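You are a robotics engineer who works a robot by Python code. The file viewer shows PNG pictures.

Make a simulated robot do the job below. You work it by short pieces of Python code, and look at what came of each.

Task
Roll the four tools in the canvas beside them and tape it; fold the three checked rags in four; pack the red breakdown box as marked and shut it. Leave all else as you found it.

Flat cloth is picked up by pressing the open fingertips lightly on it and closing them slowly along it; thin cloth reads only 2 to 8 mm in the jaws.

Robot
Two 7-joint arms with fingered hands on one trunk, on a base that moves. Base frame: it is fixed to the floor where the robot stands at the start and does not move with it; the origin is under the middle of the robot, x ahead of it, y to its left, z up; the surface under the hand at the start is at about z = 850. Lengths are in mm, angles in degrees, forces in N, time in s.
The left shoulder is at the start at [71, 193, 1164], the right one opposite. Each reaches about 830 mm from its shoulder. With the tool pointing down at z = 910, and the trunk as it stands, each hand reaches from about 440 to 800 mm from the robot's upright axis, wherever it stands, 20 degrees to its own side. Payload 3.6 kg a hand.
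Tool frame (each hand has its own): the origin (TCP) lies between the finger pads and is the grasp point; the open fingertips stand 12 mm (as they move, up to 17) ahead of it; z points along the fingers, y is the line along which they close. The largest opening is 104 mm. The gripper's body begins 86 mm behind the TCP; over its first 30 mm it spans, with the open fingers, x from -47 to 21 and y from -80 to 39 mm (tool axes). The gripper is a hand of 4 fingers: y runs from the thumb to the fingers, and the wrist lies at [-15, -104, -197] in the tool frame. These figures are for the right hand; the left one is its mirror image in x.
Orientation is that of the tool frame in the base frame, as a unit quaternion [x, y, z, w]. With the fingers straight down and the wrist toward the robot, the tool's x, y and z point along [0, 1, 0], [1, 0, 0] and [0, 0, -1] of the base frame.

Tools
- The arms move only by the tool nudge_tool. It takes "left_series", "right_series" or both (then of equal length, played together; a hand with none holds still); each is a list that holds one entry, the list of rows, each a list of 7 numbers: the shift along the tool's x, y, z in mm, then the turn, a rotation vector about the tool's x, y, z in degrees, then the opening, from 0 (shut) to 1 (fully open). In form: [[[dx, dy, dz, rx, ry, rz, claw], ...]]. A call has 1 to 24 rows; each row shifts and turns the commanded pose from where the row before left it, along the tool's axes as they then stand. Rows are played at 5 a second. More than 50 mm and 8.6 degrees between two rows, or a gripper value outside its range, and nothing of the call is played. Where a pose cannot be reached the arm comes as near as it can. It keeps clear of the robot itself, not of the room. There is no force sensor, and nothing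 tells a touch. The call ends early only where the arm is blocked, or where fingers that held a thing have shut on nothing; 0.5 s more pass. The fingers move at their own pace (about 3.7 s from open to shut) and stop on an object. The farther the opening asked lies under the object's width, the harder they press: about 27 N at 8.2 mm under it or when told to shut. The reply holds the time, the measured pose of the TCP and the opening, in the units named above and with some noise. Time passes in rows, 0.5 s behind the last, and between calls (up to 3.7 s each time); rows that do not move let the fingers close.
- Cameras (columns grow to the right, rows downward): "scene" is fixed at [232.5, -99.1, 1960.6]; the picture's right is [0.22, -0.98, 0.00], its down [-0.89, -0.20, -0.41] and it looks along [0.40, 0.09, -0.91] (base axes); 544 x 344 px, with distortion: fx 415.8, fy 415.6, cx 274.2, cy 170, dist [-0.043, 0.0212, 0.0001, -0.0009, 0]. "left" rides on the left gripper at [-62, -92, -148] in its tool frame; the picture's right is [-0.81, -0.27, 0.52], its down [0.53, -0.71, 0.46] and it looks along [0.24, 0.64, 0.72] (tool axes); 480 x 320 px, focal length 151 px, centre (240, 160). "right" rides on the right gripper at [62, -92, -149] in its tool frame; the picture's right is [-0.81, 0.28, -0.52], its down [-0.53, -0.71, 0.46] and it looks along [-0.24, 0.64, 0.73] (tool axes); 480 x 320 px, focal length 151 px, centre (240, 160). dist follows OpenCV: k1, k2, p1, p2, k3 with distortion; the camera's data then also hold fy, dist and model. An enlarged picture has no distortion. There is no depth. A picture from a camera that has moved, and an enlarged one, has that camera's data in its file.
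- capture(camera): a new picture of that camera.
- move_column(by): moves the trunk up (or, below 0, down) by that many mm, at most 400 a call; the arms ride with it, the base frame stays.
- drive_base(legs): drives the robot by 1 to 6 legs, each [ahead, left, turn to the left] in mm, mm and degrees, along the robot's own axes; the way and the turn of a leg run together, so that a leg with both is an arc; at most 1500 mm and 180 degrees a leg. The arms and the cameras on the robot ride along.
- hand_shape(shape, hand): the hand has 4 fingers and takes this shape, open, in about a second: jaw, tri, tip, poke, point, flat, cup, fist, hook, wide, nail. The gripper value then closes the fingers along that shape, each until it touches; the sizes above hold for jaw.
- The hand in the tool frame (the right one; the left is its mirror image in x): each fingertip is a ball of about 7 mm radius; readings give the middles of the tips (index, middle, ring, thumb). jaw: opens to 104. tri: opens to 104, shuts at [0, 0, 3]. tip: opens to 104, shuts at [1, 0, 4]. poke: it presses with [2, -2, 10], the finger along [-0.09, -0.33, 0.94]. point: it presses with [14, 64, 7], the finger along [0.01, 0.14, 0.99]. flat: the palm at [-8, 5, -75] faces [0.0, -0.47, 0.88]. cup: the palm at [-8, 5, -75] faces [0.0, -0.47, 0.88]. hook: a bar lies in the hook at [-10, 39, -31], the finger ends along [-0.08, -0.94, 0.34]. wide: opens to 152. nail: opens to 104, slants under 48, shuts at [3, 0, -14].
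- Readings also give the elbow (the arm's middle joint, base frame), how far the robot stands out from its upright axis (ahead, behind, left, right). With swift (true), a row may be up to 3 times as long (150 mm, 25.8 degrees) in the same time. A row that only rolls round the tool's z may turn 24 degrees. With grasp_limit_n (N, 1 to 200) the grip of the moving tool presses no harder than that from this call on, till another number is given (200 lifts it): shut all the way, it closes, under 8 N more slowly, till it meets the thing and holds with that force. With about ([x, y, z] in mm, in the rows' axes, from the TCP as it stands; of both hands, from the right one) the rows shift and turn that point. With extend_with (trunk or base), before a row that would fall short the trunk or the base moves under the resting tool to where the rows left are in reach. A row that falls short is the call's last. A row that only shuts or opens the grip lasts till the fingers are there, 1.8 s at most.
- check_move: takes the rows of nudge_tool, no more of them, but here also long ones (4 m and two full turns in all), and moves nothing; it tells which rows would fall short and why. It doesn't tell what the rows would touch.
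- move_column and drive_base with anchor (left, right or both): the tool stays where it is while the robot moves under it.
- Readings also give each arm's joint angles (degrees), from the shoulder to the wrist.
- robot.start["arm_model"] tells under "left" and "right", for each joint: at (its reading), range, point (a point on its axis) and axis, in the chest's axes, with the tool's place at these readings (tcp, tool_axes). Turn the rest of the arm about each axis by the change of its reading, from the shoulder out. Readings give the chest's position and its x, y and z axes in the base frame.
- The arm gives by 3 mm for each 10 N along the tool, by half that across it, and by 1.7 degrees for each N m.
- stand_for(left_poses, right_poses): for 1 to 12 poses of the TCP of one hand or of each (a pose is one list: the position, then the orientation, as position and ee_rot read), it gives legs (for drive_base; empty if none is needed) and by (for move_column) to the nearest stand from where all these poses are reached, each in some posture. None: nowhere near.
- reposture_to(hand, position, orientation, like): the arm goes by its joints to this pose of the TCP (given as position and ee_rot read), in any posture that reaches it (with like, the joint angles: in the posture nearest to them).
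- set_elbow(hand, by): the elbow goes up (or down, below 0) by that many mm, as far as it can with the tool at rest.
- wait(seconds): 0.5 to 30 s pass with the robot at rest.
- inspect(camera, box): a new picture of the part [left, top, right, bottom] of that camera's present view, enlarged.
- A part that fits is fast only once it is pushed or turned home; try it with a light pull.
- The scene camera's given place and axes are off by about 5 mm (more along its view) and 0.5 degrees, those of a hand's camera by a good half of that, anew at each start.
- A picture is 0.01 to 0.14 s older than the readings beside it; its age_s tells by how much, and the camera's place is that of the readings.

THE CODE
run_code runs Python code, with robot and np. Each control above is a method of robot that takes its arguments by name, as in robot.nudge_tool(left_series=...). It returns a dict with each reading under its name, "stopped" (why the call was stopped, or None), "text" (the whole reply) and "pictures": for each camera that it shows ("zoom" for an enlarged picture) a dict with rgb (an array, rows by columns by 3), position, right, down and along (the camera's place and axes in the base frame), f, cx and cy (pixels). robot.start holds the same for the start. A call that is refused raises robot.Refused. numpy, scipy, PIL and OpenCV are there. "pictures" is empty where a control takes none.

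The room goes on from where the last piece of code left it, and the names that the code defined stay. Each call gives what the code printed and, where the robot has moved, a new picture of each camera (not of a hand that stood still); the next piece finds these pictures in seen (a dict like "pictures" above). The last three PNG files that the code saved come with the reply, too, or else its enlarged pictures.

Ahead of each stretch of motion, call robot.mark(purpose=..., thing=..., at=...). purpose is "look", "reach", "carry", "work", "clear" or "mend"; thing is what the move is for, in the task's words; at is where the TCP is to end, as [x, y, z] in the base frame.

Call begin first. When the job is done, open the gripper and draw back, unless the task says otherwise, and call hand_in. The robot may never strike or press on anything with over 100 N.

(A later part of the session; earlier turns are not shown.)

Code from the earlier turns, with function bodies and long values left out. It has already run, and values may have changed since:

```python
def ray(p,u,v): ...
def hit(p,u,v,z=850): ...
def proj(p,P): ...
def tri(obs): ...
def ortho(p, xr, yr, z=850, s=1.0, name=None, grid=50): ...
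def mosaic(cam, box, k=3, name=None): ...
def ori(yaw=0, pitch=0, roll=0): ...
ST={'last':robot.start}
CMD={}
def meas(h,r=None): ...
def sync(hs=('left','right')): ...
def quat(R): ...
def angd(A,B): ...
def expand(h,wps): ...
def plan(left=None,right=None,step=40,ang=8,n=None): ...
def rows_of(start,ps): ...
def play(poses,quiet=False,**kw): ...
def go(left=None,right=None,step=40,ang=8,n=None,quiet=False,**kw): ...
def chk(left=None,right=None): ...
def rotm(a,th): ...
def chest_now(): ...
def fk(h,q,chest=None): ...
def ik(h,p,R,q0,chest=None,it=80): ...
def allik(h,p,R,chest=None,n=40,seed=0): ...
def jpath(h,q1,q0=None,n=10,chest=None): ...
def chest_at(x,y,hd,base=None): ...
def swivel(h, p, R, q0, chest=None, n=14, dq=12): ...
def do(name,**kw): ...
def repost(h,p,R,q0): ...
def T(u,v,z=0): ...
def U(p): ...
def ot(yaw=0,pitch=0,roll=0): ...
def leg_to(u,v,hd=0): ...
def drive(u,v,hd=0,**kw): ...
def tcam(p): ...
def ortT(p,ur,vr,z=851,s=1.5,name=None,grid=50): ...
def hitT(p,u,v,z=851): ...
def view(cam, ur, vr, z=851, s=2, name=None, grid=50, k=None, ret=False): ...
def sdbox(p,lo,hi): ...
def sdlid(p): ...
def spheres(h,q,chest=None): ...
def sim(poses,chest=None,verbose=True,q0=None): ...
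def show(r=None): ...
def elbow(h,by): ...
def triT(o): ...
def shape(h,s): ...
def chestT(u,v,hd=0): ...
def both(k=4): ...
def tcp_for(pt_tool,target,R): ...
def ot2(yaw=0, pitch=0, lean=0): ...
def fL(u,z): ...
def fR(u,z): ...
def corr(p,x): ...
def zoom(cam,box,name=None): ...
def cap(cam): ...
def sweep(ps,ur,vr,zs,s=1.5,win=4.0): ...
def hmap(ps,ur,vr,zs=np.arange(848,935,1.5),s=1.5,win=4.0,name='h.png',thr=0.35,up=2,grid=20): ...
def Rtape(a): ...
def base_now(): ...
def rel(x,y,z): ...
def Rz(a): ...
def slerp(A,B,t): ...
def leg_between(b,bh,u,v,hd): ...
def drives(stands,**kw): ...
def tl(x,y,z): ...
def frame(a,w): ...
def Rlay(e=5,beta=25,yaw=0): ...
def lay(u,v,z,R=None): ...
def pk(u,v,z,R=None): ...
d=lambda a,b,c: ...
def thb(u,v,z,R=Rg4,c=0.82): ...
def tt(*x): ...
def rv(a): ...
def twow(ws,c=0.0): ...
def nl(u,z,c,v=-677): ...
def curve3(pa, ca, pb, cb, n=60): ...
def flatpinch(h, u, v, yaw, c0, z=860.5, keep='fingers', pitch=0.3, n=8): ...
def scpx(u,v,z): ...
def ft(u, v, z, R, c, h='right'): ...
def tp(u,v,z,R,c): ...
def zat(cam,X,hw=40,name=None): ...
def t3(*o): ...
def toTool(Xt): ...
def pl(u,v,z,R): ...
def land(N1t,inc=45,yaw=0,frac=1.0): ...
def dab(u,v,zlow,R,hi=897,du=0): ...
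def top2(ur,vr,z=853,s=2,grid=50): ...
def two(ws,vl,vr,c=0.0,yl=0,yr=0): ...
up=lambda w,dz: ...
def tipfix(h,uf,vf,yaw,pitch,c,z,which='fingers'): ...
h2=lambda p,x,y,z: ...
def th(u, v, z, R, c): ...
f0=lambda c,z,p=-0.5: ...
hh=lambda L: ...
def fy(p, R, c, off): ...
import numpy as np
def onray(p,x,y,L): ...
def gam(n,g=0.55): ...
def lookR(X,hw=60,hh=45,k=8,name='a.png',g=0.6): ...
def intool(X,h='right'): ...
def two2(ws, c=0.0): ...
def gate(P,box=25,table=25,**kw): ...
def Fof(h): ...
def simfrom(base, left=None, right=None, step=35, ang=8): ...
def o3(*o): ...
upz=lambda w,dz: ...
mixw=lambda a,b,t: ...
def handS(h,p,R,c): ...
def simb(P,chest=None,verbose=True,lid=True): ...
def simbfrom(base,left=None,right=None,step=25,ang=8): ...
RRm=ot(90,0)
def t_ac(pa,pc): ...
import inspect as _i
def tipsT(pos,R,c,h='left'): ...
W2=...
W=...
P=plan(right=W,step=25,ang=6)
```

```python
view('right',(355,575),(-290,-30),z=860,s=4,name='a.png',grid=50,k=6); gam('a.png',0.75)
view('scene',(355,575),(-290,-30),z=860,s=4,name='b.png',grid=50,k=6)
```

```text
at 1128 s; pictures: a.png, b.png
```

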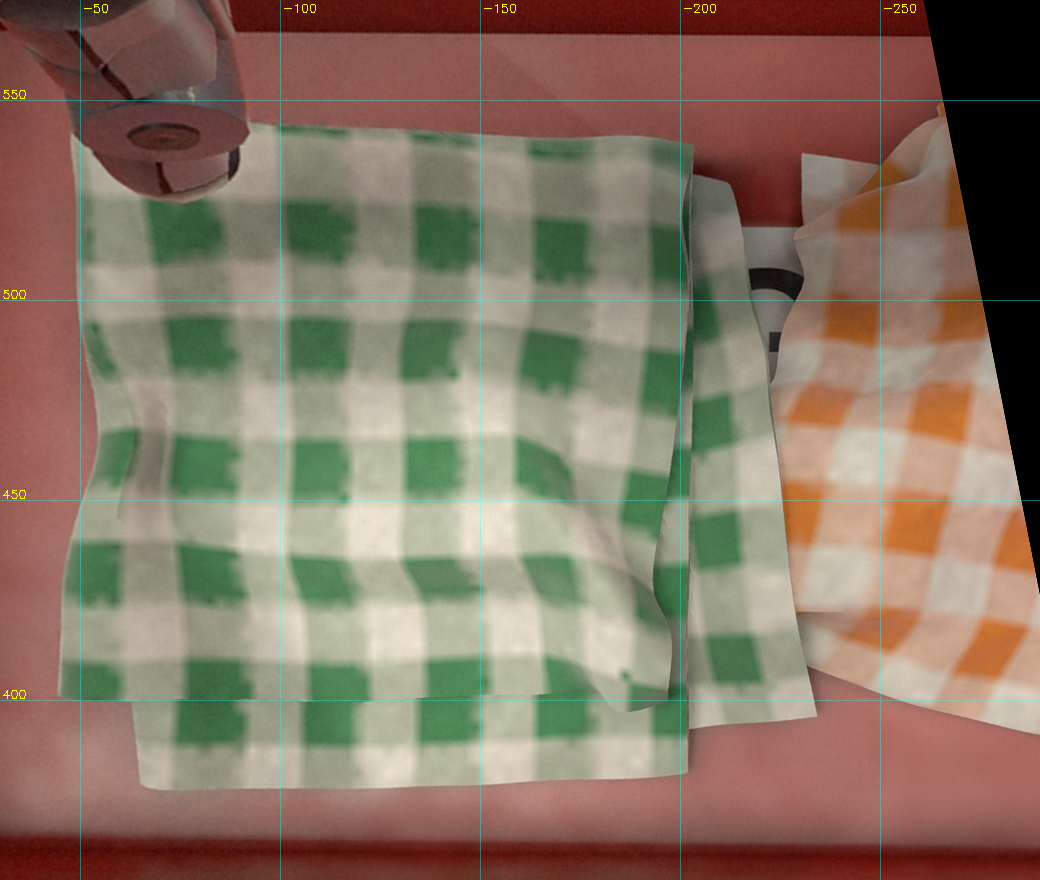

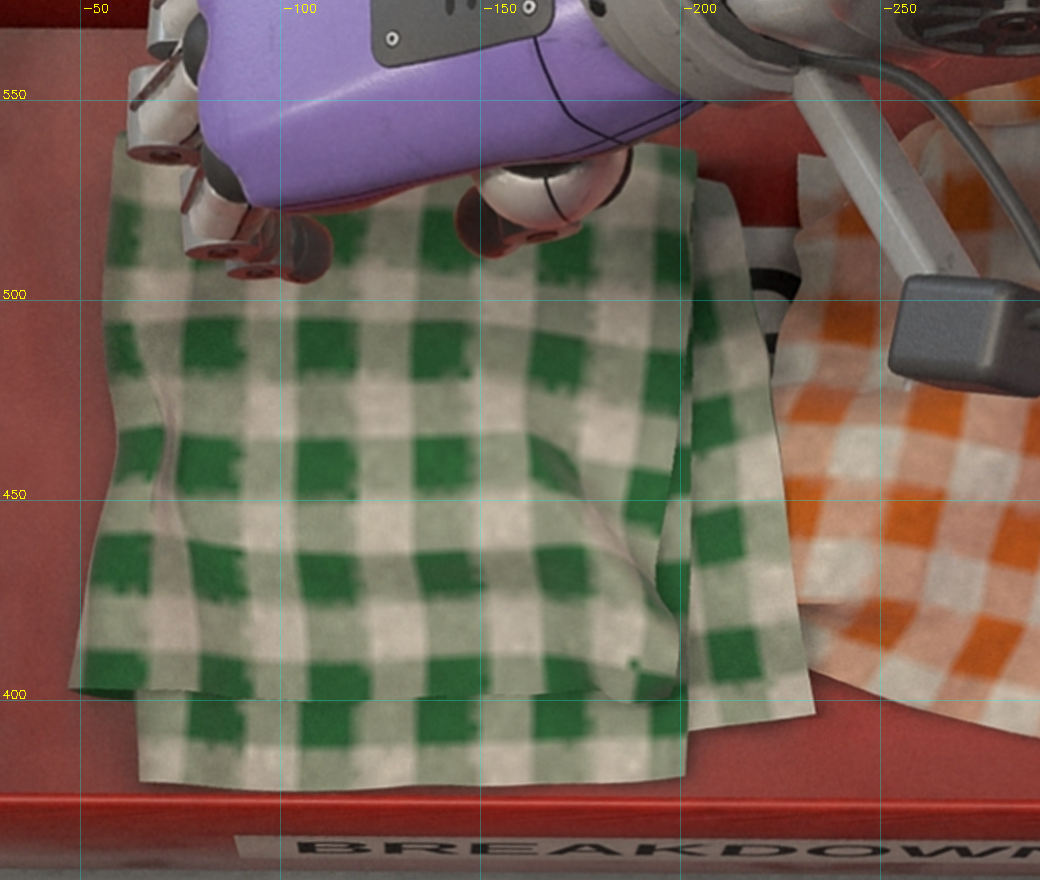

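```python
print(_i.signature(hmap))
view('right',(365,580),(-400,-185),z=866,s=4,name='a.png',grid=50,k=5); gam('a.png',0.75)
view('scene',(365,580),(-400,-185),z=866,s=4,name='b.png',grid=50,k=6)
```

```text
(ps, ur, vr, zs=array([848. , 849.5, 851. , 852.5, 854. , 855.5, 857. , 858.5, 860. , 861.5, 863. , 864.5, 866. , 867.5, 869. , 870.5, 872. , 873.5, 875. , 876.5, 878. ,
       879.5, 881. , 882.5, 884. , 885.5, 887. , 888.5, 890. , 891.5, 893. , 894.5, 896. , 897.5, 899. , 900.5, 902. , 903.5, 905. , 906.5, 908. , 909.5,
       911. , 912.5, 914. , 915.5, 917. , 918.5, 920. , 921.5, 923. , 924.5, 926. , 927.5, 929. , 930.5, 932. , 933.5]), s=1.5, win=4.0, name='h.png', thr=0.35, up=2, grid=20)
at 1128 s; pictures: a.png, b.png
```

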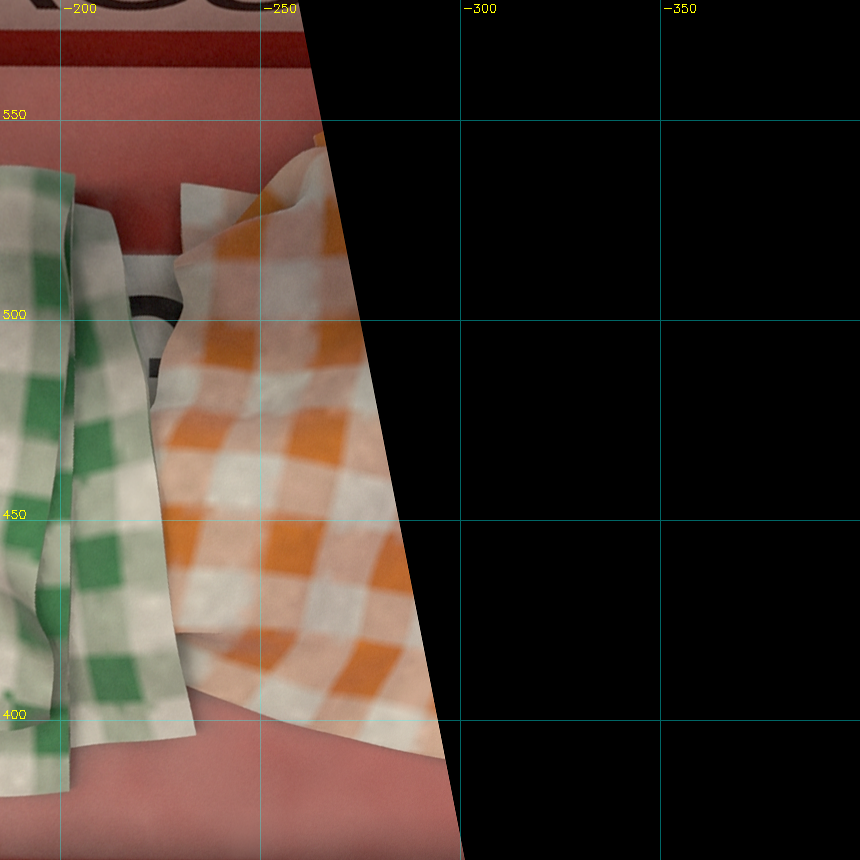

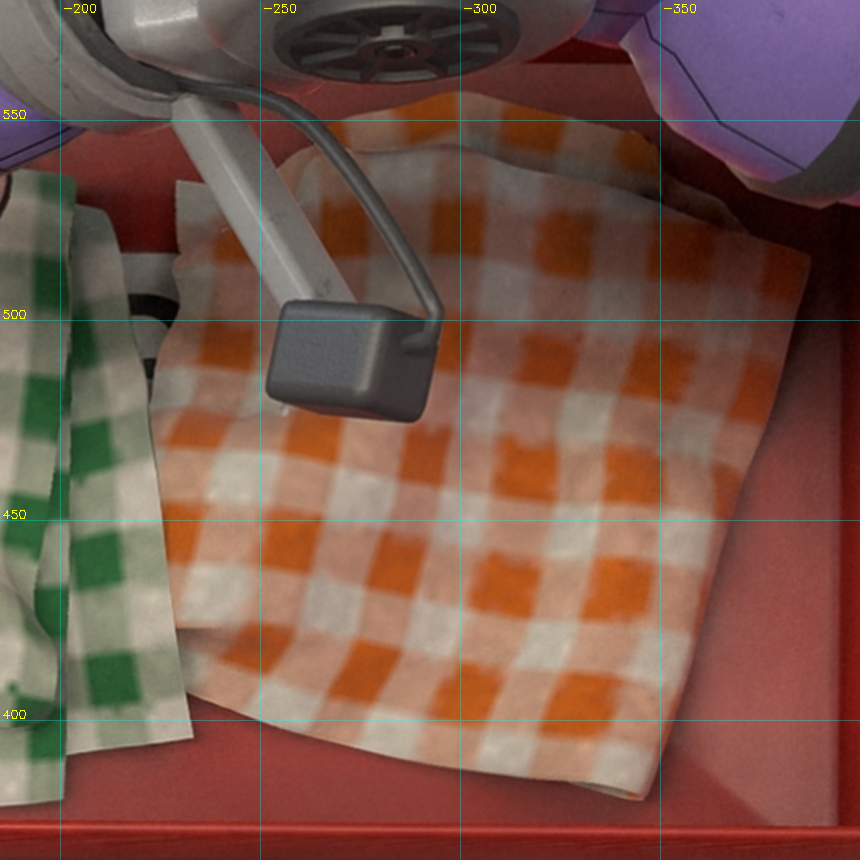

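```python
view('scene',(630,860),(-820,-570),z=860,s=4,name='a.png',grid=50,k=6)
import textwrap
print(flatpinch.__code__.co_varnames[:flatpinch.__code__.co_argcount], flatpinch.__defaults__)
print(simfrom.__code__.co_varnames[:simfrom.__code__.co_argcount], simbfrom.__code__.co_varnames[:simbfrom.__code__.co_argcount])
```

```text
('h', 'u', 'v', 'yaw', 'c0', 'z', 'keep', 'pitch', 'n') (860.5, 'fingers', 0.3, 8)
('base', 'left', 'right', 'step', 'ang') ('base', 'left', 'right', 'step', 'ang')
at 1128 s; pictures: a.png
```

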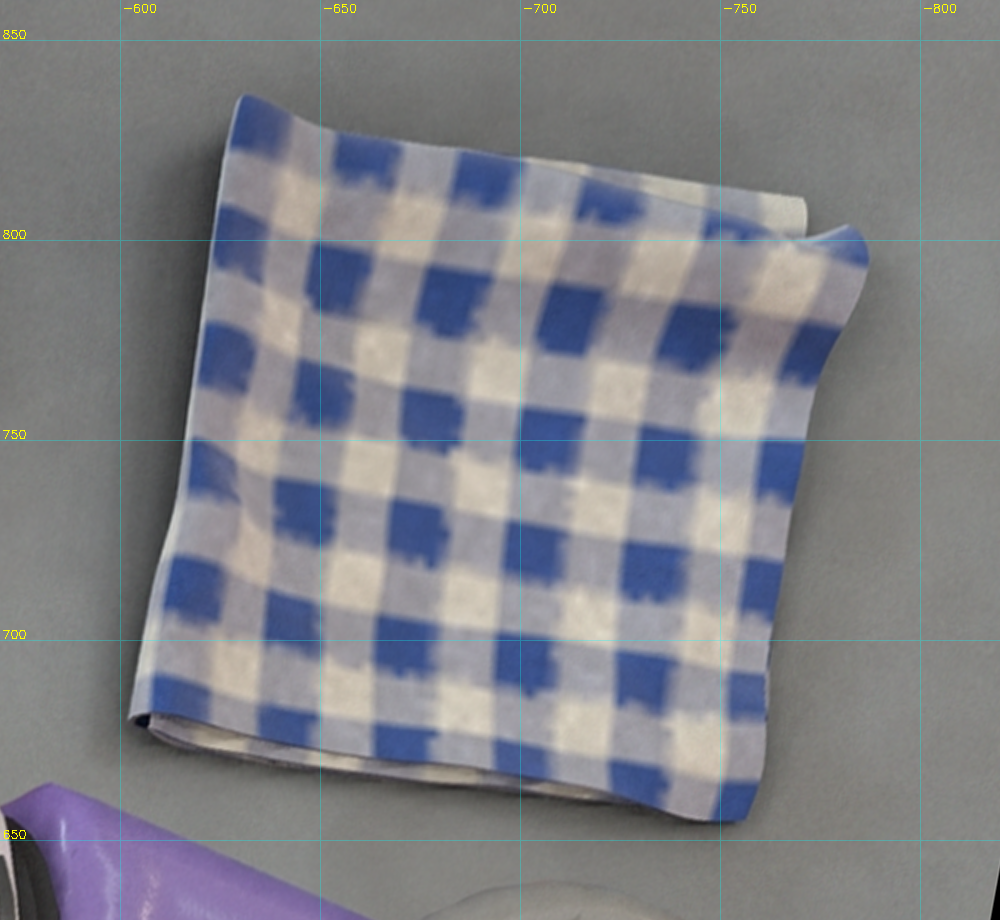

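```python
Rb=ot(81,0.3)
sh=d(58,-5,0)
Wb=[(T(560,-380,1075),ot(88,0),0.28),(T(680,-560,1030),ot(83,0),0.3),(T(748,-623,930),Rb,0.3),(T(750,-625,861.5),Rb,0.3)]
Wc=[(T(750,-625,900),Rb,0),(T(735,-615,1040),Rb,0),(T(620,-540,1160),ot(86,0),0),(T(490,-420,1165),RRm,0),(T(462,-300,1150),RRm,0),(T(462,-285,1045),RRm,0),(T(460,-243,1017),ot(90,-8),0),(T(460,-158,948),ot(90,-18),0),(T(460,-90,890),ot(90,-14),0)]
print(simbfrom((135,-340,0),right=Wb))
print(simbfrom((135,-340,0),right=Wb+Wc))
```

```text
right rows 29 fail None {'lid': (53, 'pip', 15)} q [102.  35. -70.  35. 111. -81. -88.] elb [ 463. -694. 1094.]
arm-arm 176 OK
True
right rows 75 fail None {'left': (25, 'mcp', 74), 'lid': (53, 'pip', 15)} q [116. -15. -98.  86.  84. -60.  12.] elb [ 497. -430. 1146.]
arm-arm 163 OK
True
at 1128 s; pictures: none, as the robot has not moved
```

```python
robot.mark(purpose="reach",thing="blue checked rag",at=[float(x) for x in T(750,-625,861.5)])
drive(135,-340,0)
show()
P=plan(right=[(T(555,-390,1075),ot(88,0),0.28),(T(670,-565,1030),ot(83,0),0.3),(T(742,-621,945),Rb,0.3),(T(750,-625,905),Rb,0.3)],step=35)
if simb(P): play(P,quiet=True)
show()
pA=robot.inspect(camera="right",box=[130,130,330,300])['pictures']['zoom']
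pB=robot.inspect(camera="scene",box=[430,125,530,215])['pictures']['zoom']
```

```text
leg [58.15 -5.55  0.  ]
left uv [ 505.61  105.18 1089.7 ] err [0. 0. 0.] 0.0 w 30.0 q [ 118   87  -66   82  126 -108  -75] elb [ 249.8   160.45 1174.  ]
right uv [ 530.79 -134.28 1030.2 ] err [0. 0. 0.] 0.0 w 24.1 q [120   3 -80  92  92 -63   0] elb [ 514.75 -521.84 1177.  ]
t 1129.2 base [ 132.26 -341.92] -0.2 chest [ 185.04 -342.02 1172.4 ] stopped None
base uv [ 132.26 -341.92    0.  ] -0.1999999999999993
left uv [ 505.61  105.18 1089.7 ] err [0. 0. 0.] 0.0 w 30.0 q [ 118   87  -66   82  126 -108  -75] elb [ 249.8   160.45 1174.  ]
right uv [ 530.79 -134.28 1030.2 ] err [0. 0. 0.] 0.0 w 24.1 q [120   3 -80  92  92 -63   0] elb [ 514.75 -521.84 1177.  ]
t 1129.2 base [ 132.26 -341.92] -0.2 chest [ 185.04 -342.02 1172.4 ] stopped None
right rows 21 fail None {} q [105.  38. -70.  40. 111. -84. -83.] elb [ 460. -704. 1112.]
arm-arm 184 OK
left uv [ 506.62  105.12 1089.5 ] err [ 1.   -0.05 -0.2 ] 0.0 w 30.0 q [ 118   87  -66   83  126 -108  -75] elb [ 249.8   160.45 1175.  ]
right uv [ 750.51 -625.46  905.  ] err [ 0.51 -0.46  0.  ] 0.2 w 29.2 q [105  37 -68  40 109 -85 -83] elb [ 460.93 -703.84 1110.  ]
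t 1133.9 base [ 132.55 -341.97] -0.2 chest [ 186.04 -342.07 1172.8 ] stopped None
at 1134 s; pictures: scene, right, left, 5837_zoom.png, 5838_zoom.png
```

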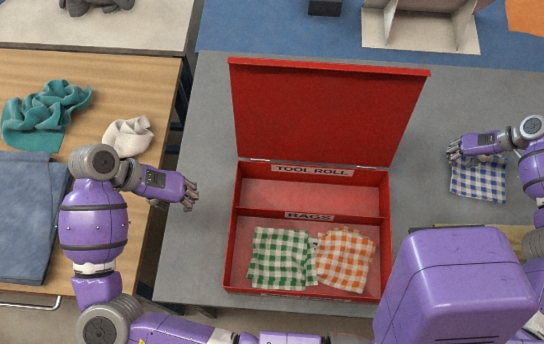

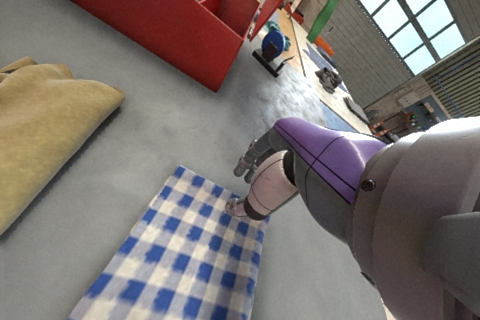

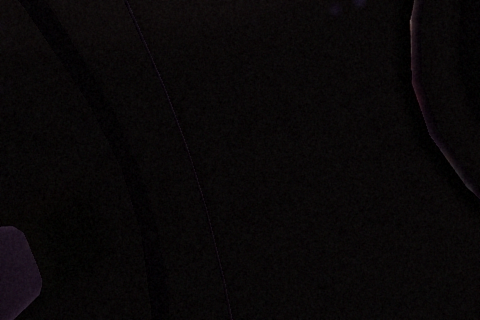

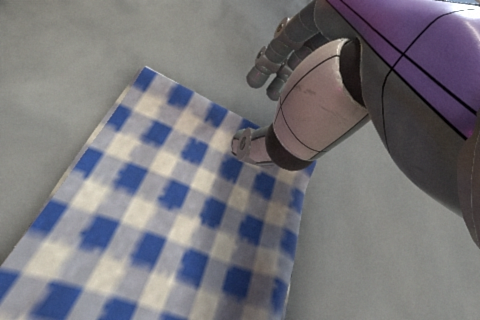

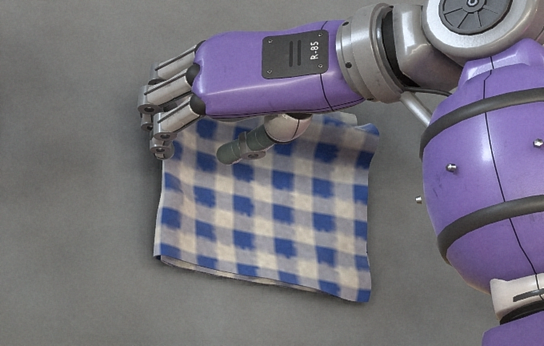

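```python
print(triT([(pA,146,66),(pB,161,256)]))
print(triT([(pA,180,96),(pB,171,217)]))
print(triT([(pA,216,114),(pB,173,183)]))
for x,y in [(146,66),(180,82),(216,102),(250,121)]:
    print(np.round(hitT(pA,x,y,868),1))
print(tipsT(T(750,-625,861.5),Rb,0.3,'right').round(1))
```

```text
(array([ 679.63, -605.21,  866.67]), array([0., 0.]))
(array([ 710.28, -616.22,  866.79]), array([1.6, 1.6]))
(array([ 738.63, -619.93,  868.02]), array([1.2, 1.2]))
[ 679.6 -605.9  868. ]
[ 705.1 -607.4  868. ]
[ 735.  -611.4  868. ]
[ 765.5 -615.5  868. ]
[[ 747.6 -601.7  857.9]
 [ 764.4 -604.4  857.6]
 [ 780.7 -606.   861.6]
 [ 746.3 -648.3  858.7]]
at 1134 s; pictures: none, as the robot has not moved
```

```python
Rb2=ot(81,-3)
def thR(u,v,z,R,c):
    off=np.array([0,-8-52*c,3-c]); return (T(u,v,z)-R@off,R,c)
a=thR(746,-643,859.3,Rb2,0.28)
print(U(a[0]).round(1),tipsT(a[0],Rb2,0.28,'right').round(1).tolist())
W=[upz(a,14),upz(a,4),a]+[thR(746,-643,859.0,Rb2,c) for c in (0.24,0.20,0.16,0.12,0.08)]
e=W[-1]
W+=[(e[0],Rb2,0.0),(e[0],Rb2,0.0)]
P=plan(right=W,step=16)
if gate(P,table=-6): play(P,quiet=True,grasp_limit_n=18)
show(); print(ST['last']['right_fingertips'])
pA=robot.inspect(camera="right",box=[150,130,310,280])['pictures']['zoom']
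pB=robot.inspect(camera="scene",box=[430,125,530,215])['pictures']['zoom']
```

```text
[ 749.5 -620.6  860.8] [[747.0, -598.6, 856.0], [763.7, -601.3, 855.7], [780.0, -602.6, 859.7], [746.0, -643.0, 859.3]]
right rows 11 fail None {'box': (187, 'palm', 2), 'lid': (186, 'palm', 1), 'table': (42, 'palm', 5)} q [101.56  36.03 -69.51  38.   107.53 -81.3  -85.16] elb [ 461.58 -697.44 1094.71]
arm-arm 527 3
GATE True
left uv [ 506.21  105.09 1089.6 ] err [ 0.59 -0.09 -0.1 ] 0.0 w 30.0 q [ 118   87  -66   83  126 -108  -75] elb [ 249.8   160.45 1175.  ]
right uv [ 748.1  -631.37  862.6 ] err [ 0.18 -0.51  1.32] 0.2 w 8.4 q [102  36 -68  37 106 -82 -86] elb [ 462.28 -694.94 1093.9 ]
t 1136.8 base [ 132.46 -341.95] -0.2 chest [ 185.53 -342.09 1172.8 ] stopped None
[[5.2, 11.1, 3.8], [-10.7, 9.8, 2.9], [-27.2, 7.6, 0.6], [2.6, -2.9, 1.0]]
at 1137 s; pictures: scene, right, 5841_zoom.png, 5842_zoom.png
```

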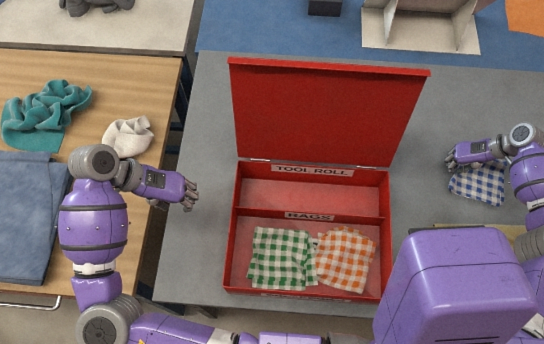

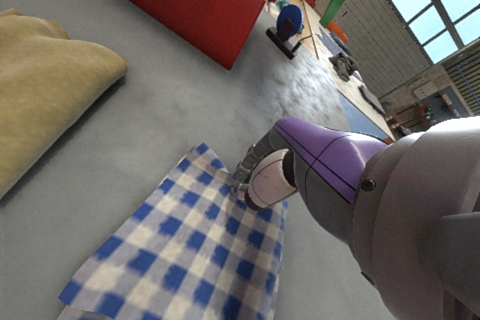

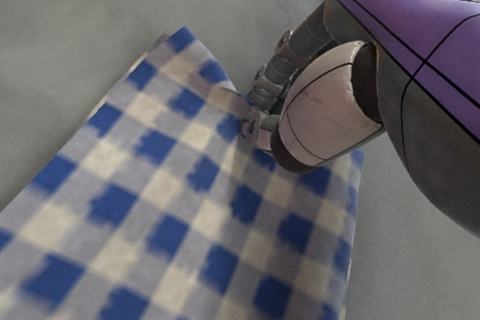

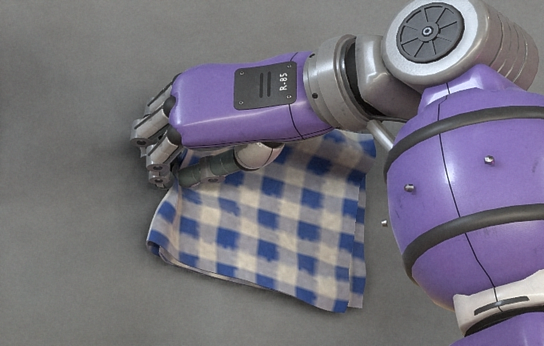

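```python
robot.mark(purpose="carry",thing="blue checked rag",at=[float(x) for x in T(462,-290,1060)])
p0=U(CMD['right'][0])
W=[(T(p0[0],p0[1],872),Rb2,0),(T(p0[0]-2,p0[1]-6,895),Rb2,0),(T(740,-645,950),ot(81,-2),0),(T(725,-640,1020),ot(82,0),0),(T(690,-615,1090),ot(84,0),0)]
P=plan(right=W,step=20)
if simb(P): play(P,quiet=True)
show()
pA=robot.inspect(camera="right",box=[150,130,310,280])['pictures']['zoom']
pB=robot.inspect(camera="scene",box=[430,105,544,215])['pictures']['zoom']
```

```text
right rows 15 fail None {} q [119.  48. -63.  64. 113. -98. -61.] elb [ 428. -752. 1177.]
arm-arm 528 OK
left uv [ 506.43  105.25 1089.4 ] err [ 0.82  0.08 -0.3 ] 0.0 w 30.0 q [ 118   87  -66   83  126 -108  -75] elb [ 249.8   160.45 1175.  ]
right uv [ 691.15 -615.37 1090.2 ] err [ 1.15 -0.37  0.2 ] 0.5 w 7.1 q [120  48 -66  63 114 -98 -61] elb [ 428.59 -750.53 1181.  ]
t 1140.2 base [ 132.46 -341.95] -0.2 chest [ 185.84 -342.04 1172.9 ] stopped None
at 1141 s; pictures: scene, right, 5845_zoom.png, 5846_zoom.png
```

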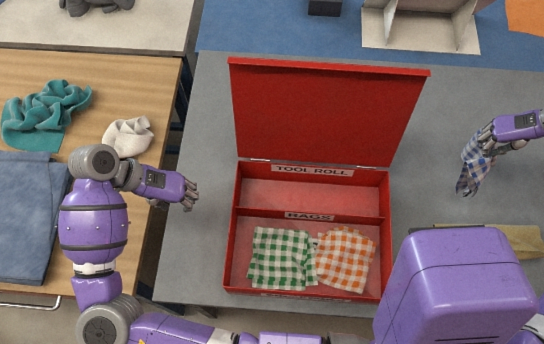

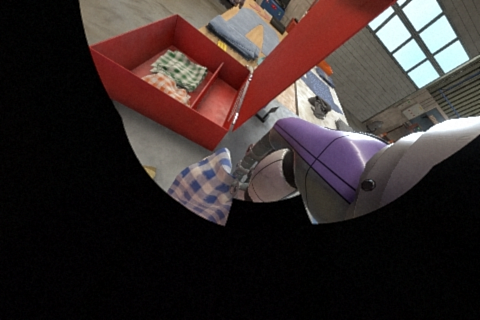

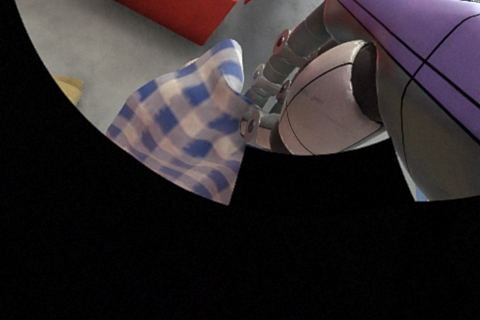

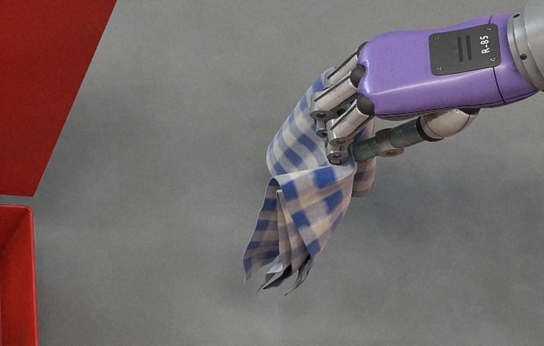

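```python
W=[(T(600,-560,1150),ot(87,0),0),(T(500,-470,1165),RRm,0),(T(466,-370,1160),RRm,0),(T(463,-295,1130),RRm,0),(T(462,-272,1062),RRm,0)]
P=plan(right=W,step=28)
if simb(P): play(P,quiet=True)
show()
pA=robot.inspect(camera="right",box=[130,120,290,280])['pictures']['zoom']
pB=robot.inspect(camera="scene",box=[275,205,385,300])['pictures']['zoom']
```

```text
right rows 20 fail None {} q [125.  28. -77. 125.  99. -63.   9.] elb [ 487. -660. 1202.]
arm-arm 278 OK
left uv [ 506.8  105.  1089.5] err [ 1.19 -0.18 -0.2 ] 0.0 w 30.0 q [ 118   87  -66   82  126 -108  -75] elb [ 249.8   160.45 1175.  ]
right uv [ 462.69 -272.25 1061.6 ] err [ 0.69 -0.25 -0.4 ] 0.2 w 7.1 q [126  29 -78 124 100 -62   8] elb [ 485.61 -661.05 1208.  ]
t 1146.9 base [ 132.46 -341.95] -0.2 chest [ 186.12 -342.18 1172.8 ] stopped None
at 1148 s; pictures: scene, right, 5849_zoom.png, 5850_zoom.png
```

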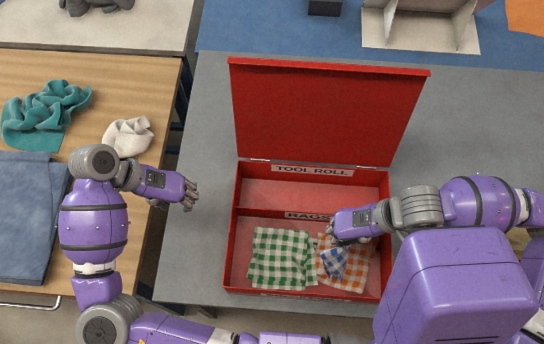

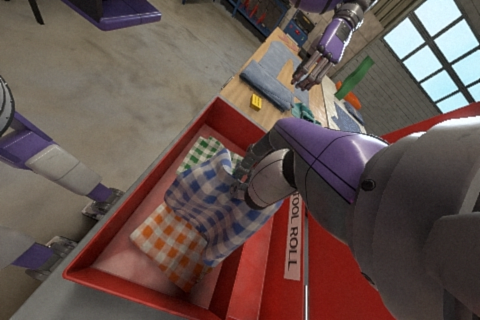

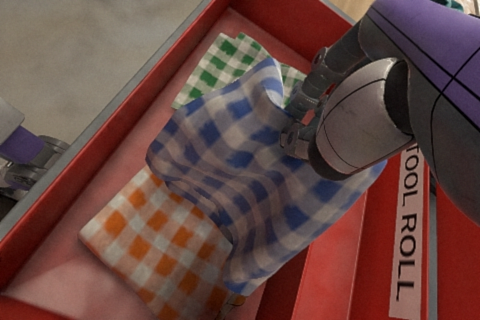

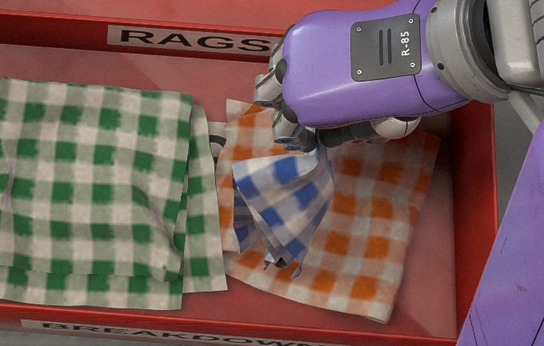

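```python
for nm,(x,y) in [('farlow',(235,293)),('farlow2',(222,275)),('mid',(230,245)),('near',(148,160)),('tubefar',(385,165)),('tubenear',(272,58))]:
    print(nm,[np.round(hitT(pA,x,y,z),0).tolist() for z in (905,925,945,1040,1060)])
print(triT([(pA,272,58),(pB,234,162)]))
print(triT([(pA,148,162),(pB,298,272)]))
```

```text
farlow [[519.0, -343.0, 905.0], [511.0, -344.0, 925.0], [503.0, -346.0, 945.0], [467.0, -352.0, 1040.0], [459.0, -354.0, 1060.0]]
farlow2 [[502.0, -335.0, 905.0], [495.0, -337.0, 925.0], [489.0, -339.0, 945.0], [457.0, -348.0, 1040.0], [451.0, -350.0, 1060.0]]
mid [[498.0, -311.0, 905.0], [492.0, -315.0, 925.0], [486.0, -318.0, 945.0], [455.0, -335.0, 1040.0], [449.0, -338.0, 1060.0]]
near [[395.0, -277.0, 905.0], [395.0, -283.0, 925.0], [396.0, -289.0, 945.0], [398.0, -316.0, 1040.0], [398.0, -322.0, 1060.0]]
tubefar [[669.0, -140.0, 905.0], [652.0, -154.0, 925.0], [634.0, -169.0, 945.0], [551.0, -239.0, 1040.0], [533.0, -254.0, 1060.0]]
tubenear [[454.0, -88.0, 905.0], [451.0, -106.0, 925.0], [447.0, -124.0, 945.0], [431.0, -210.0, 1040.0], [428.0, -228.0, 1060.0]]
(array([ 435.1 , -217.84, 1050.23]), array([5.8, 5.8]))
(array([ 399.32, -278.32,  908.93]), array([3.8, 3.8]))
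at 1148 s; pictures: none, as the robot has not moved
```

```python
robot.mark(purpose="carry",thing="blue checked rag",at=[float(x) for x in T(463,-100,888)])
W2=[(T(463,-262,1028),ot(90,-2),0),(T(463,-220,1001),ot(90,-7),0),(T(463,-180,968),ot(90,-12),0),(T(463,-145,935),ot(90,-16),0),(T(463,-117,903),ot(90,-16),0),(T(463,-100,888),ot(90,-14),0)]
P=plan(right=W2[:4],step=16,ang=6)
if simb(P): play(P,quiet=True)
show()
pA=robot.inspect(camera="right",box=[110,120,290,300])['pictures']['zoom']
pB=robot.inspect(camera="scene",box=[245,205,385,300])['pictures']['zoom']
```

```text
right rows 15 fail None {} q [122.  -5. -94.  97.  88. -64.  14.] elb [ 511. -478. 1178.]
arm-arm 188 OK
left uv [ 506.5   105.04 1089.5 ] err [ 0.89 -0.13 -0.2 ] 0.0 w 30.0 q [ 118   87  -65   82  126 -108  -75] elb [ 250.79  160.3  1174.  ]
right uv [ 463.65 -145.57  934.3 ] err [ 0.65 -0.57 -0.7 ] 0.1 w 6.9 q [121  -5 -94  97  87 -65  13] elb [ 511.15 -478.82 1174.  ]
t 1151.7 base [ 132.46 -341.95] -0.2 chest [ 186.12 -342.18 1171.7 ] stopped None
at 1152 s; pictures: scene, right, 5853_zoom.png, 5854_zoom.png
```

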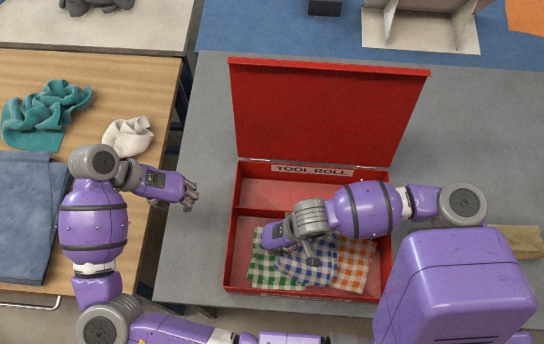

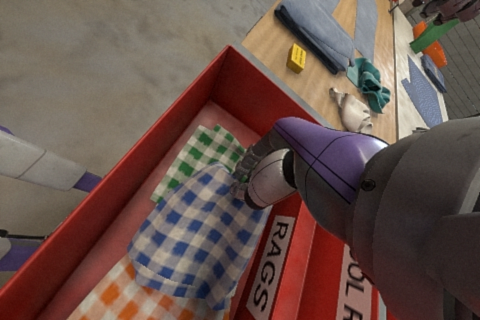

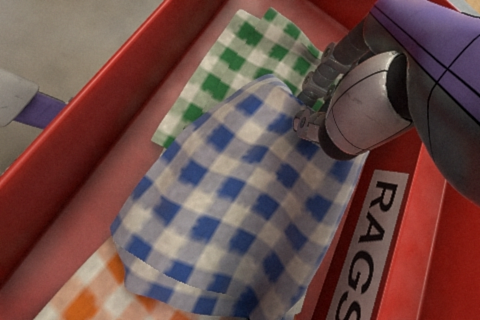

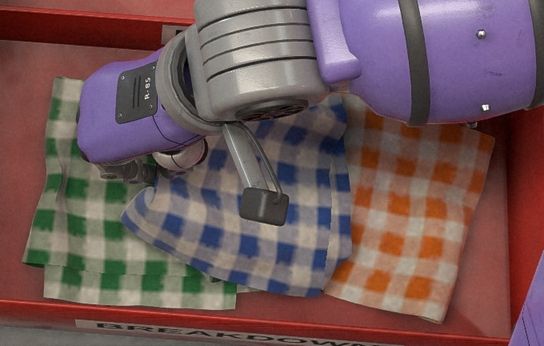

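```python
W=[(T(464,-130,908),ot(90,-16),0),(T(465,-121,886),ot(90,-14),0)]
P=plan(right=W,step=12,ang=6)
if simb(P): play(P,quiet=True)
robot.mark(purpose="clear",thing="blue checked rag",at=[float(x) for x in T(480,-170,1030)])
W=[(T(465,-119,883),ot(90,-9),0.12),(T(465,-114,884),ot(90,-5),0.25),(T(465,-108,895),ot(90,-2),0.27),(T(465,-106,915),ot(90,0),0.27),(T(468,-118,960),ot(90,0),0.27),(T(480,-190,1040),ot(90,0),0.27)]
P=plan(right=W,step=25,ang=6)
if simb(P): play(P,quiet=True)
show()
view('right',(355,575),(-330,-30),z=866,s=3.5,name='a.png',grid=50,k=5); gam('a.png',0.75)
view('scene',(355,575),(-400,-30),z=866,s=3,name='b.png',grid=50,k=6)
```

```text
right rows 5 fail None {'left': (56, 'mcp', 4), 'div': (58, 'fing', 4)} q [116.  -9. -98.  92.  82. -60.  13.] elb [ 506. -460. 1143.]
arm-arm 187 OK
right rows 11 fail None {'left': (47, 'pip', 3), 'div': (58, 'fing', 0)} q [118.  12. -75. 112.  88. -68.  10.] elb [ 514. -574. 1164.]
arm-arm 172 OK
left uv [ 506.47  104.84 1089.6 ] err [ 0.86 -0.33 -0.1 ] 0.0 w 30.0 q [ 118   87  -65   82  126 -108  -75] elb [ 250.79  160.3  1173.  ]
right uv [ 480.45 -190.28 1040.5 ] err [ 0.45 -0.28  0.5 ] 0.3 w 27.5 q [117  12 -74 111  88 -68  10] elb [ 514.05 -573.31 1161.  ]
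t 1155.7 base [ 132.46 -341.95] -0.2 chest [ 186.09 -342.38 1171.5 ] stopped None
at 1156 s; pictures: scene, right, a.png, b.png
```

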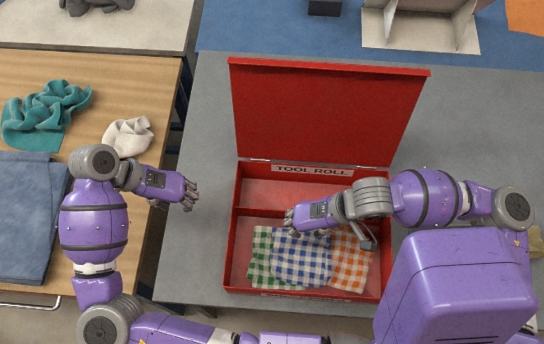

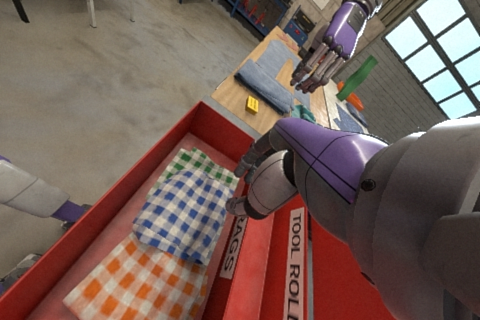

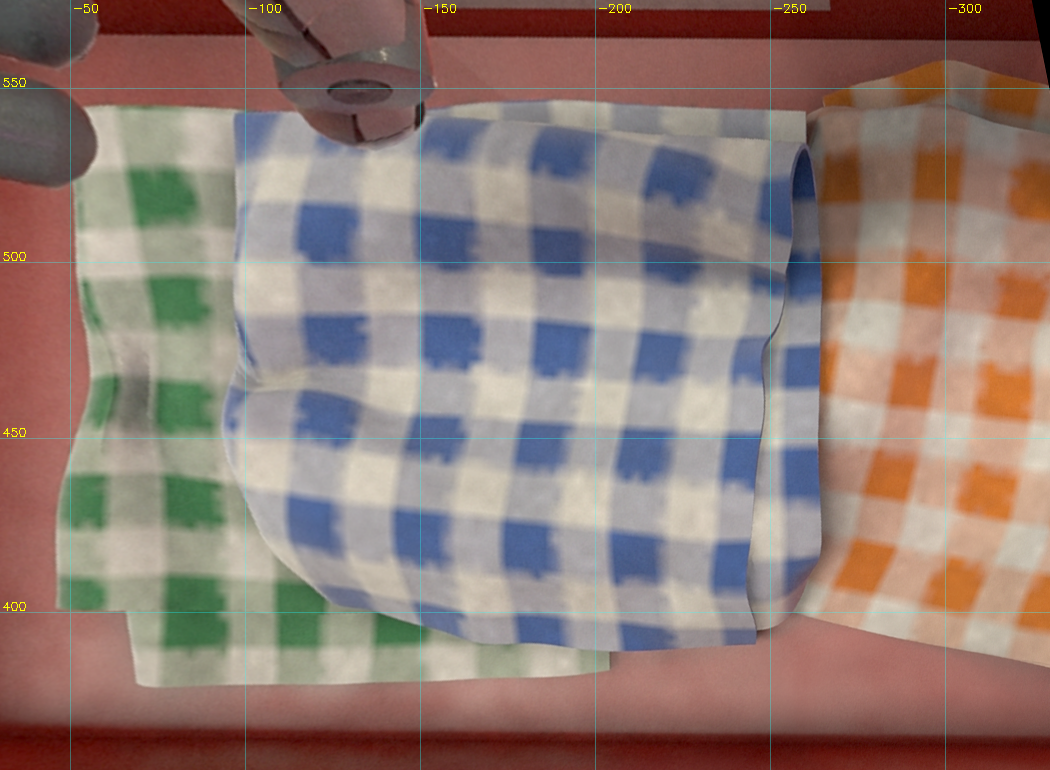

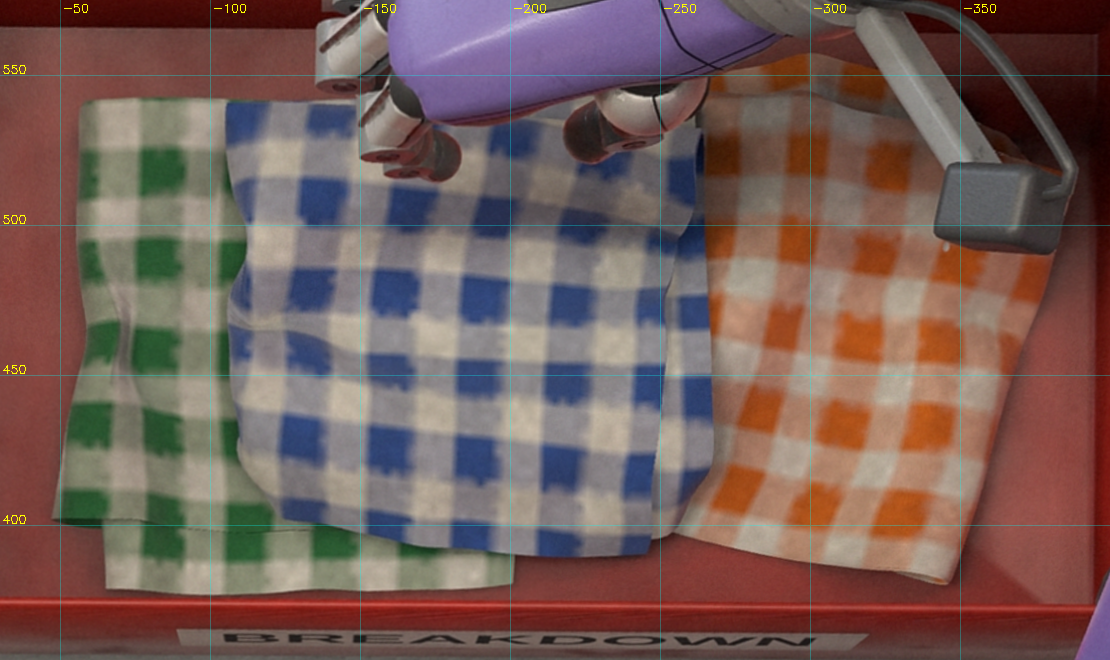

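```python
R0=ot(0,0)
print(simbfrom((85,-678,0),left=[(T(490,-400,1070),ot(-45,0),0.6),(T(535,-545,980),R0,1.0),(T(538,-545,863),R0,1.0)],right=[(T(490,-700,1030),ot(45,0),0.6),(T(535,-812,980),R0,1.0),(T(538,-812,863),R0,1.0)]))
```

```text
left rows 21 fail None {'front': (50, 'forearm', 20), 'right': (45, 'forearm', 20)} q [ 96.  53. -88. 132.  33. -81.  83.] elb [ 352. -253. 1084.]
right rows 21 fail None {} q [ 97.  53. -89. 132.  33. -81.  83.] elb [  352. -1104.  1086.]
arm-arm 103 OK
True
at 1156 s; pictures: none, as the robot has not moved
```

```python
robot.mark(purpose="reach",thing="tool roll",at=[float(x) for x in T(535,-678,980)])
drive(85,-678,0)
view('scene',(460,620),(-850,-500),z=866,s=3.2,name='a.png',grid=50,k=6)
```

```text
leg [ -46.87 -336.13    0.2 ]
left uv [ 456.46 -237.22 1089.7 ] err [0. 0. 0.] 0.0 w 30.0 q [ 118   87  -65   82  126 -108  -75] elb [ 200.88 -183.1  1173.  ]
right uv [ 431.89 -532.77 1040.  ] err [0. 0. 0.] 0.0 w 27.5 q [117  12 -74 111  88 -68  10] elb [ 467.4  -915.18 1161.  ]
t 1159.2 base [  87.44 -683.76] 0.1 chest [ 138.09 -685.86 1171.5 ] stopped None
base uv [  87.44 -683.76    0.  ] 0.09999999999999964
at 1159 s; pictures: scene, right, left, a.png
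```

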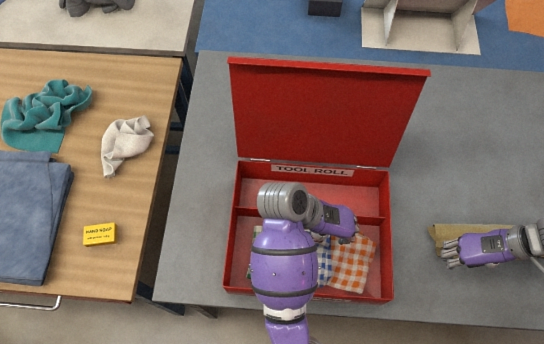

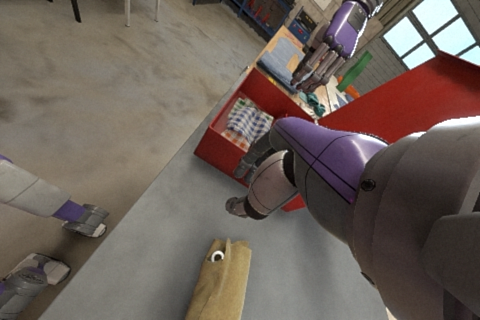

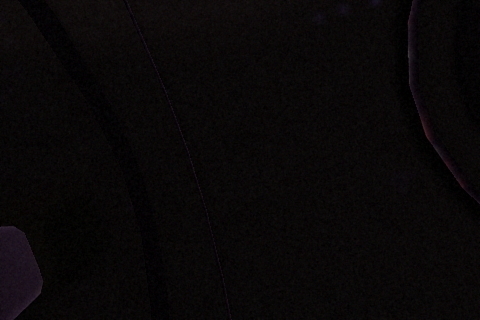

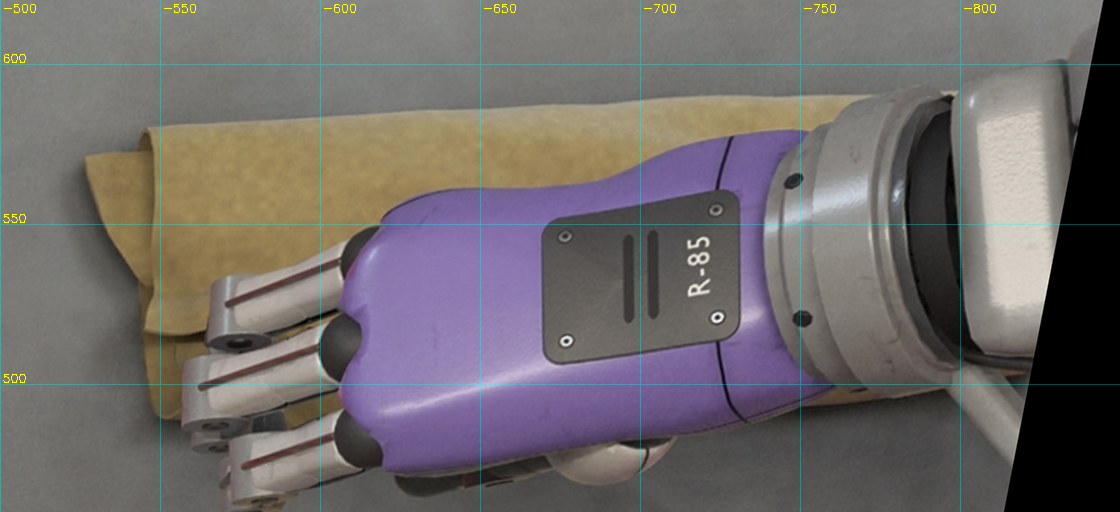

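```python
Lw=[(T(470,-310,1090),ot(-55,0),0.5),(T(505,-390,1075),ot(-25,0),0.7),(T(540,-450,1050),ot(-5,0),0.8)]
Rw=[(T(460,-630,1040),ot(65,0),0.5),(T(505,-740,1030),ot(32,0),0.7),(T(535,-830,1010),ot(3,0),0.8)]
P=plan(left=Lw,right=Rw,step=35)
ok=simb(P)
if ok: play(P,quiet=True)
show()
view('scene',(460,620),(-850,-500),z=866,s=3.2,name='a.png',grid=50,k=6)
view('right',(460,620),(-870,-620),z=866,s=4,name='b.png',grid=50,k=5); gam('b.png',0.8)
```

```text
left rows 14 fail None {} q [115.  71. -67. 132.  69. -89.  63.] elb [ 285. -208. 1166.]
right rows 14 fail None {} q [114.  60. -75. 135.  63. -83.  63.] elb [  338. -1133.  1155.]
arm-arm 214 OK
left uv [ 540.58 -450.7  1050.1 ] err [ 0.58 -0.7   0.1 ] 0.3 w 85.7 q [114  71 -66 132  69 -89  63] elb [ 285.11 -207.97 1165.  ]
right uv [ 536.1 -830.1 1009.8] err [ 1.1 -0.1 -0.2] 0.3 w 85.3 q [113  59 -73 135  63 -83  63] elb [  338.48 -1132.35  1153.  ]
t 1162.5 base [  87.42 -683.86] 0.1 chest [ 138.47 -686.02 1172.8 ] stopped None
at 1162 s; pictures: scene, right, left, a.png, b.png
```

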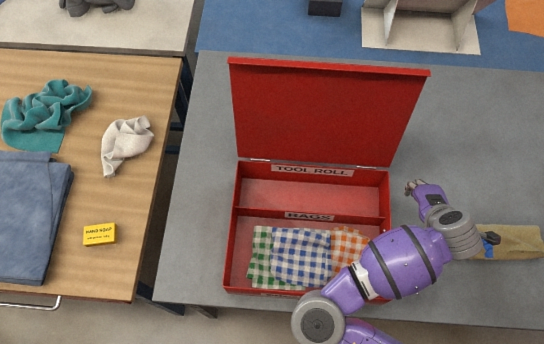

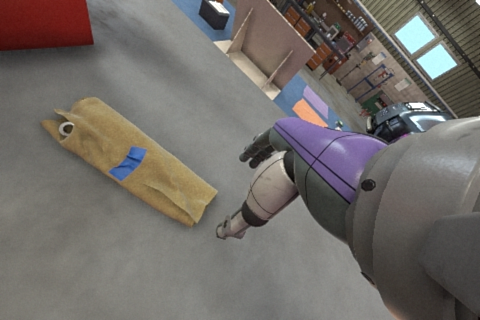

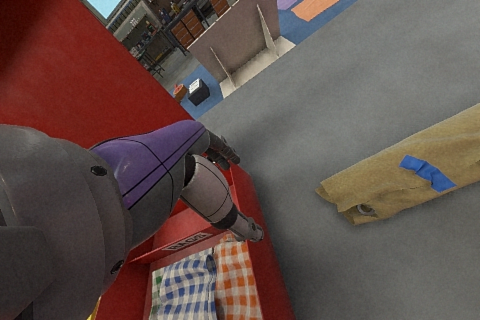

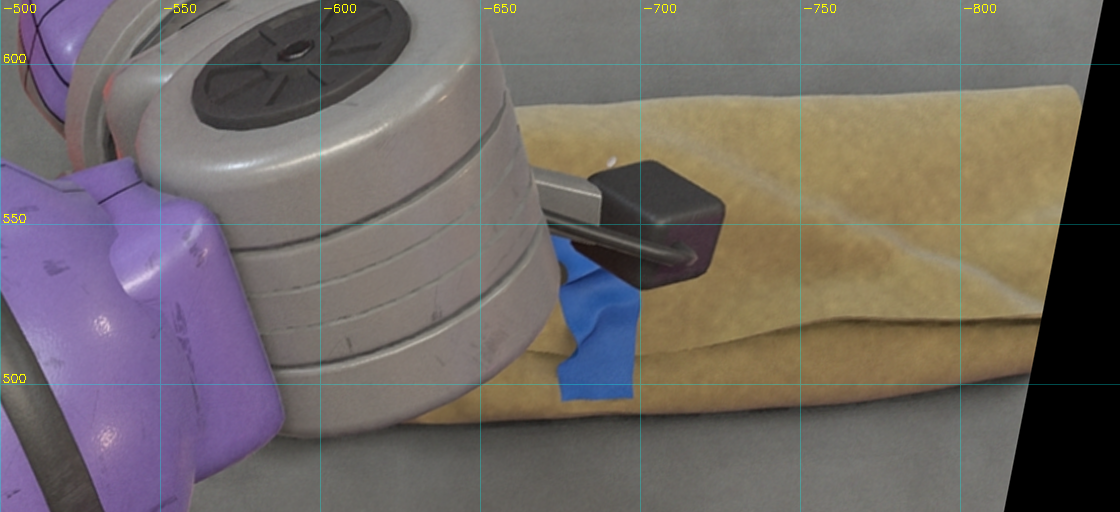

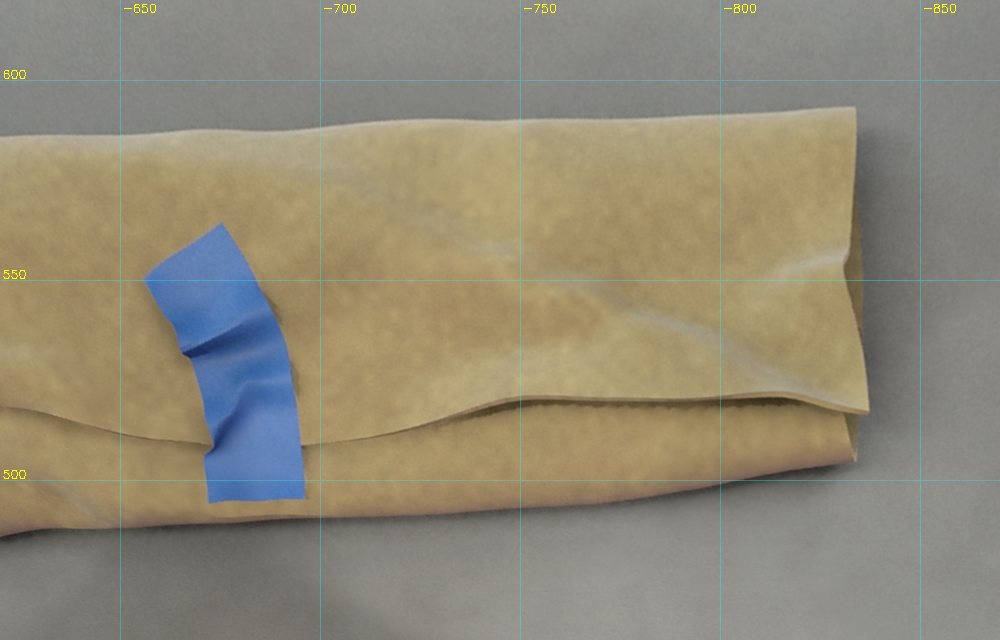

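```python
mosaic('right',[30,85,230,235],k=6,name='a.png'); gam('a.png',0.85)
mosaic('left',[305,95,480,235],k=6,name='b.png'); gam('b.png',0.7)
pr_=robot.inspect(camera="right",box=[30,85,230,235])['pictures']['zoom']
pl_=robot.inspect(camera="left",box=[305,95,480,235])['pictures']['zoom']
out=hmap([pr_,pl_],(470,605),(-850,-505),zs=np.arange(848,895,1.0),s=1.5,win=4.0,name='h.png')
```

```text
at 1162 s; pictures: a.png, b.png, h.png
```

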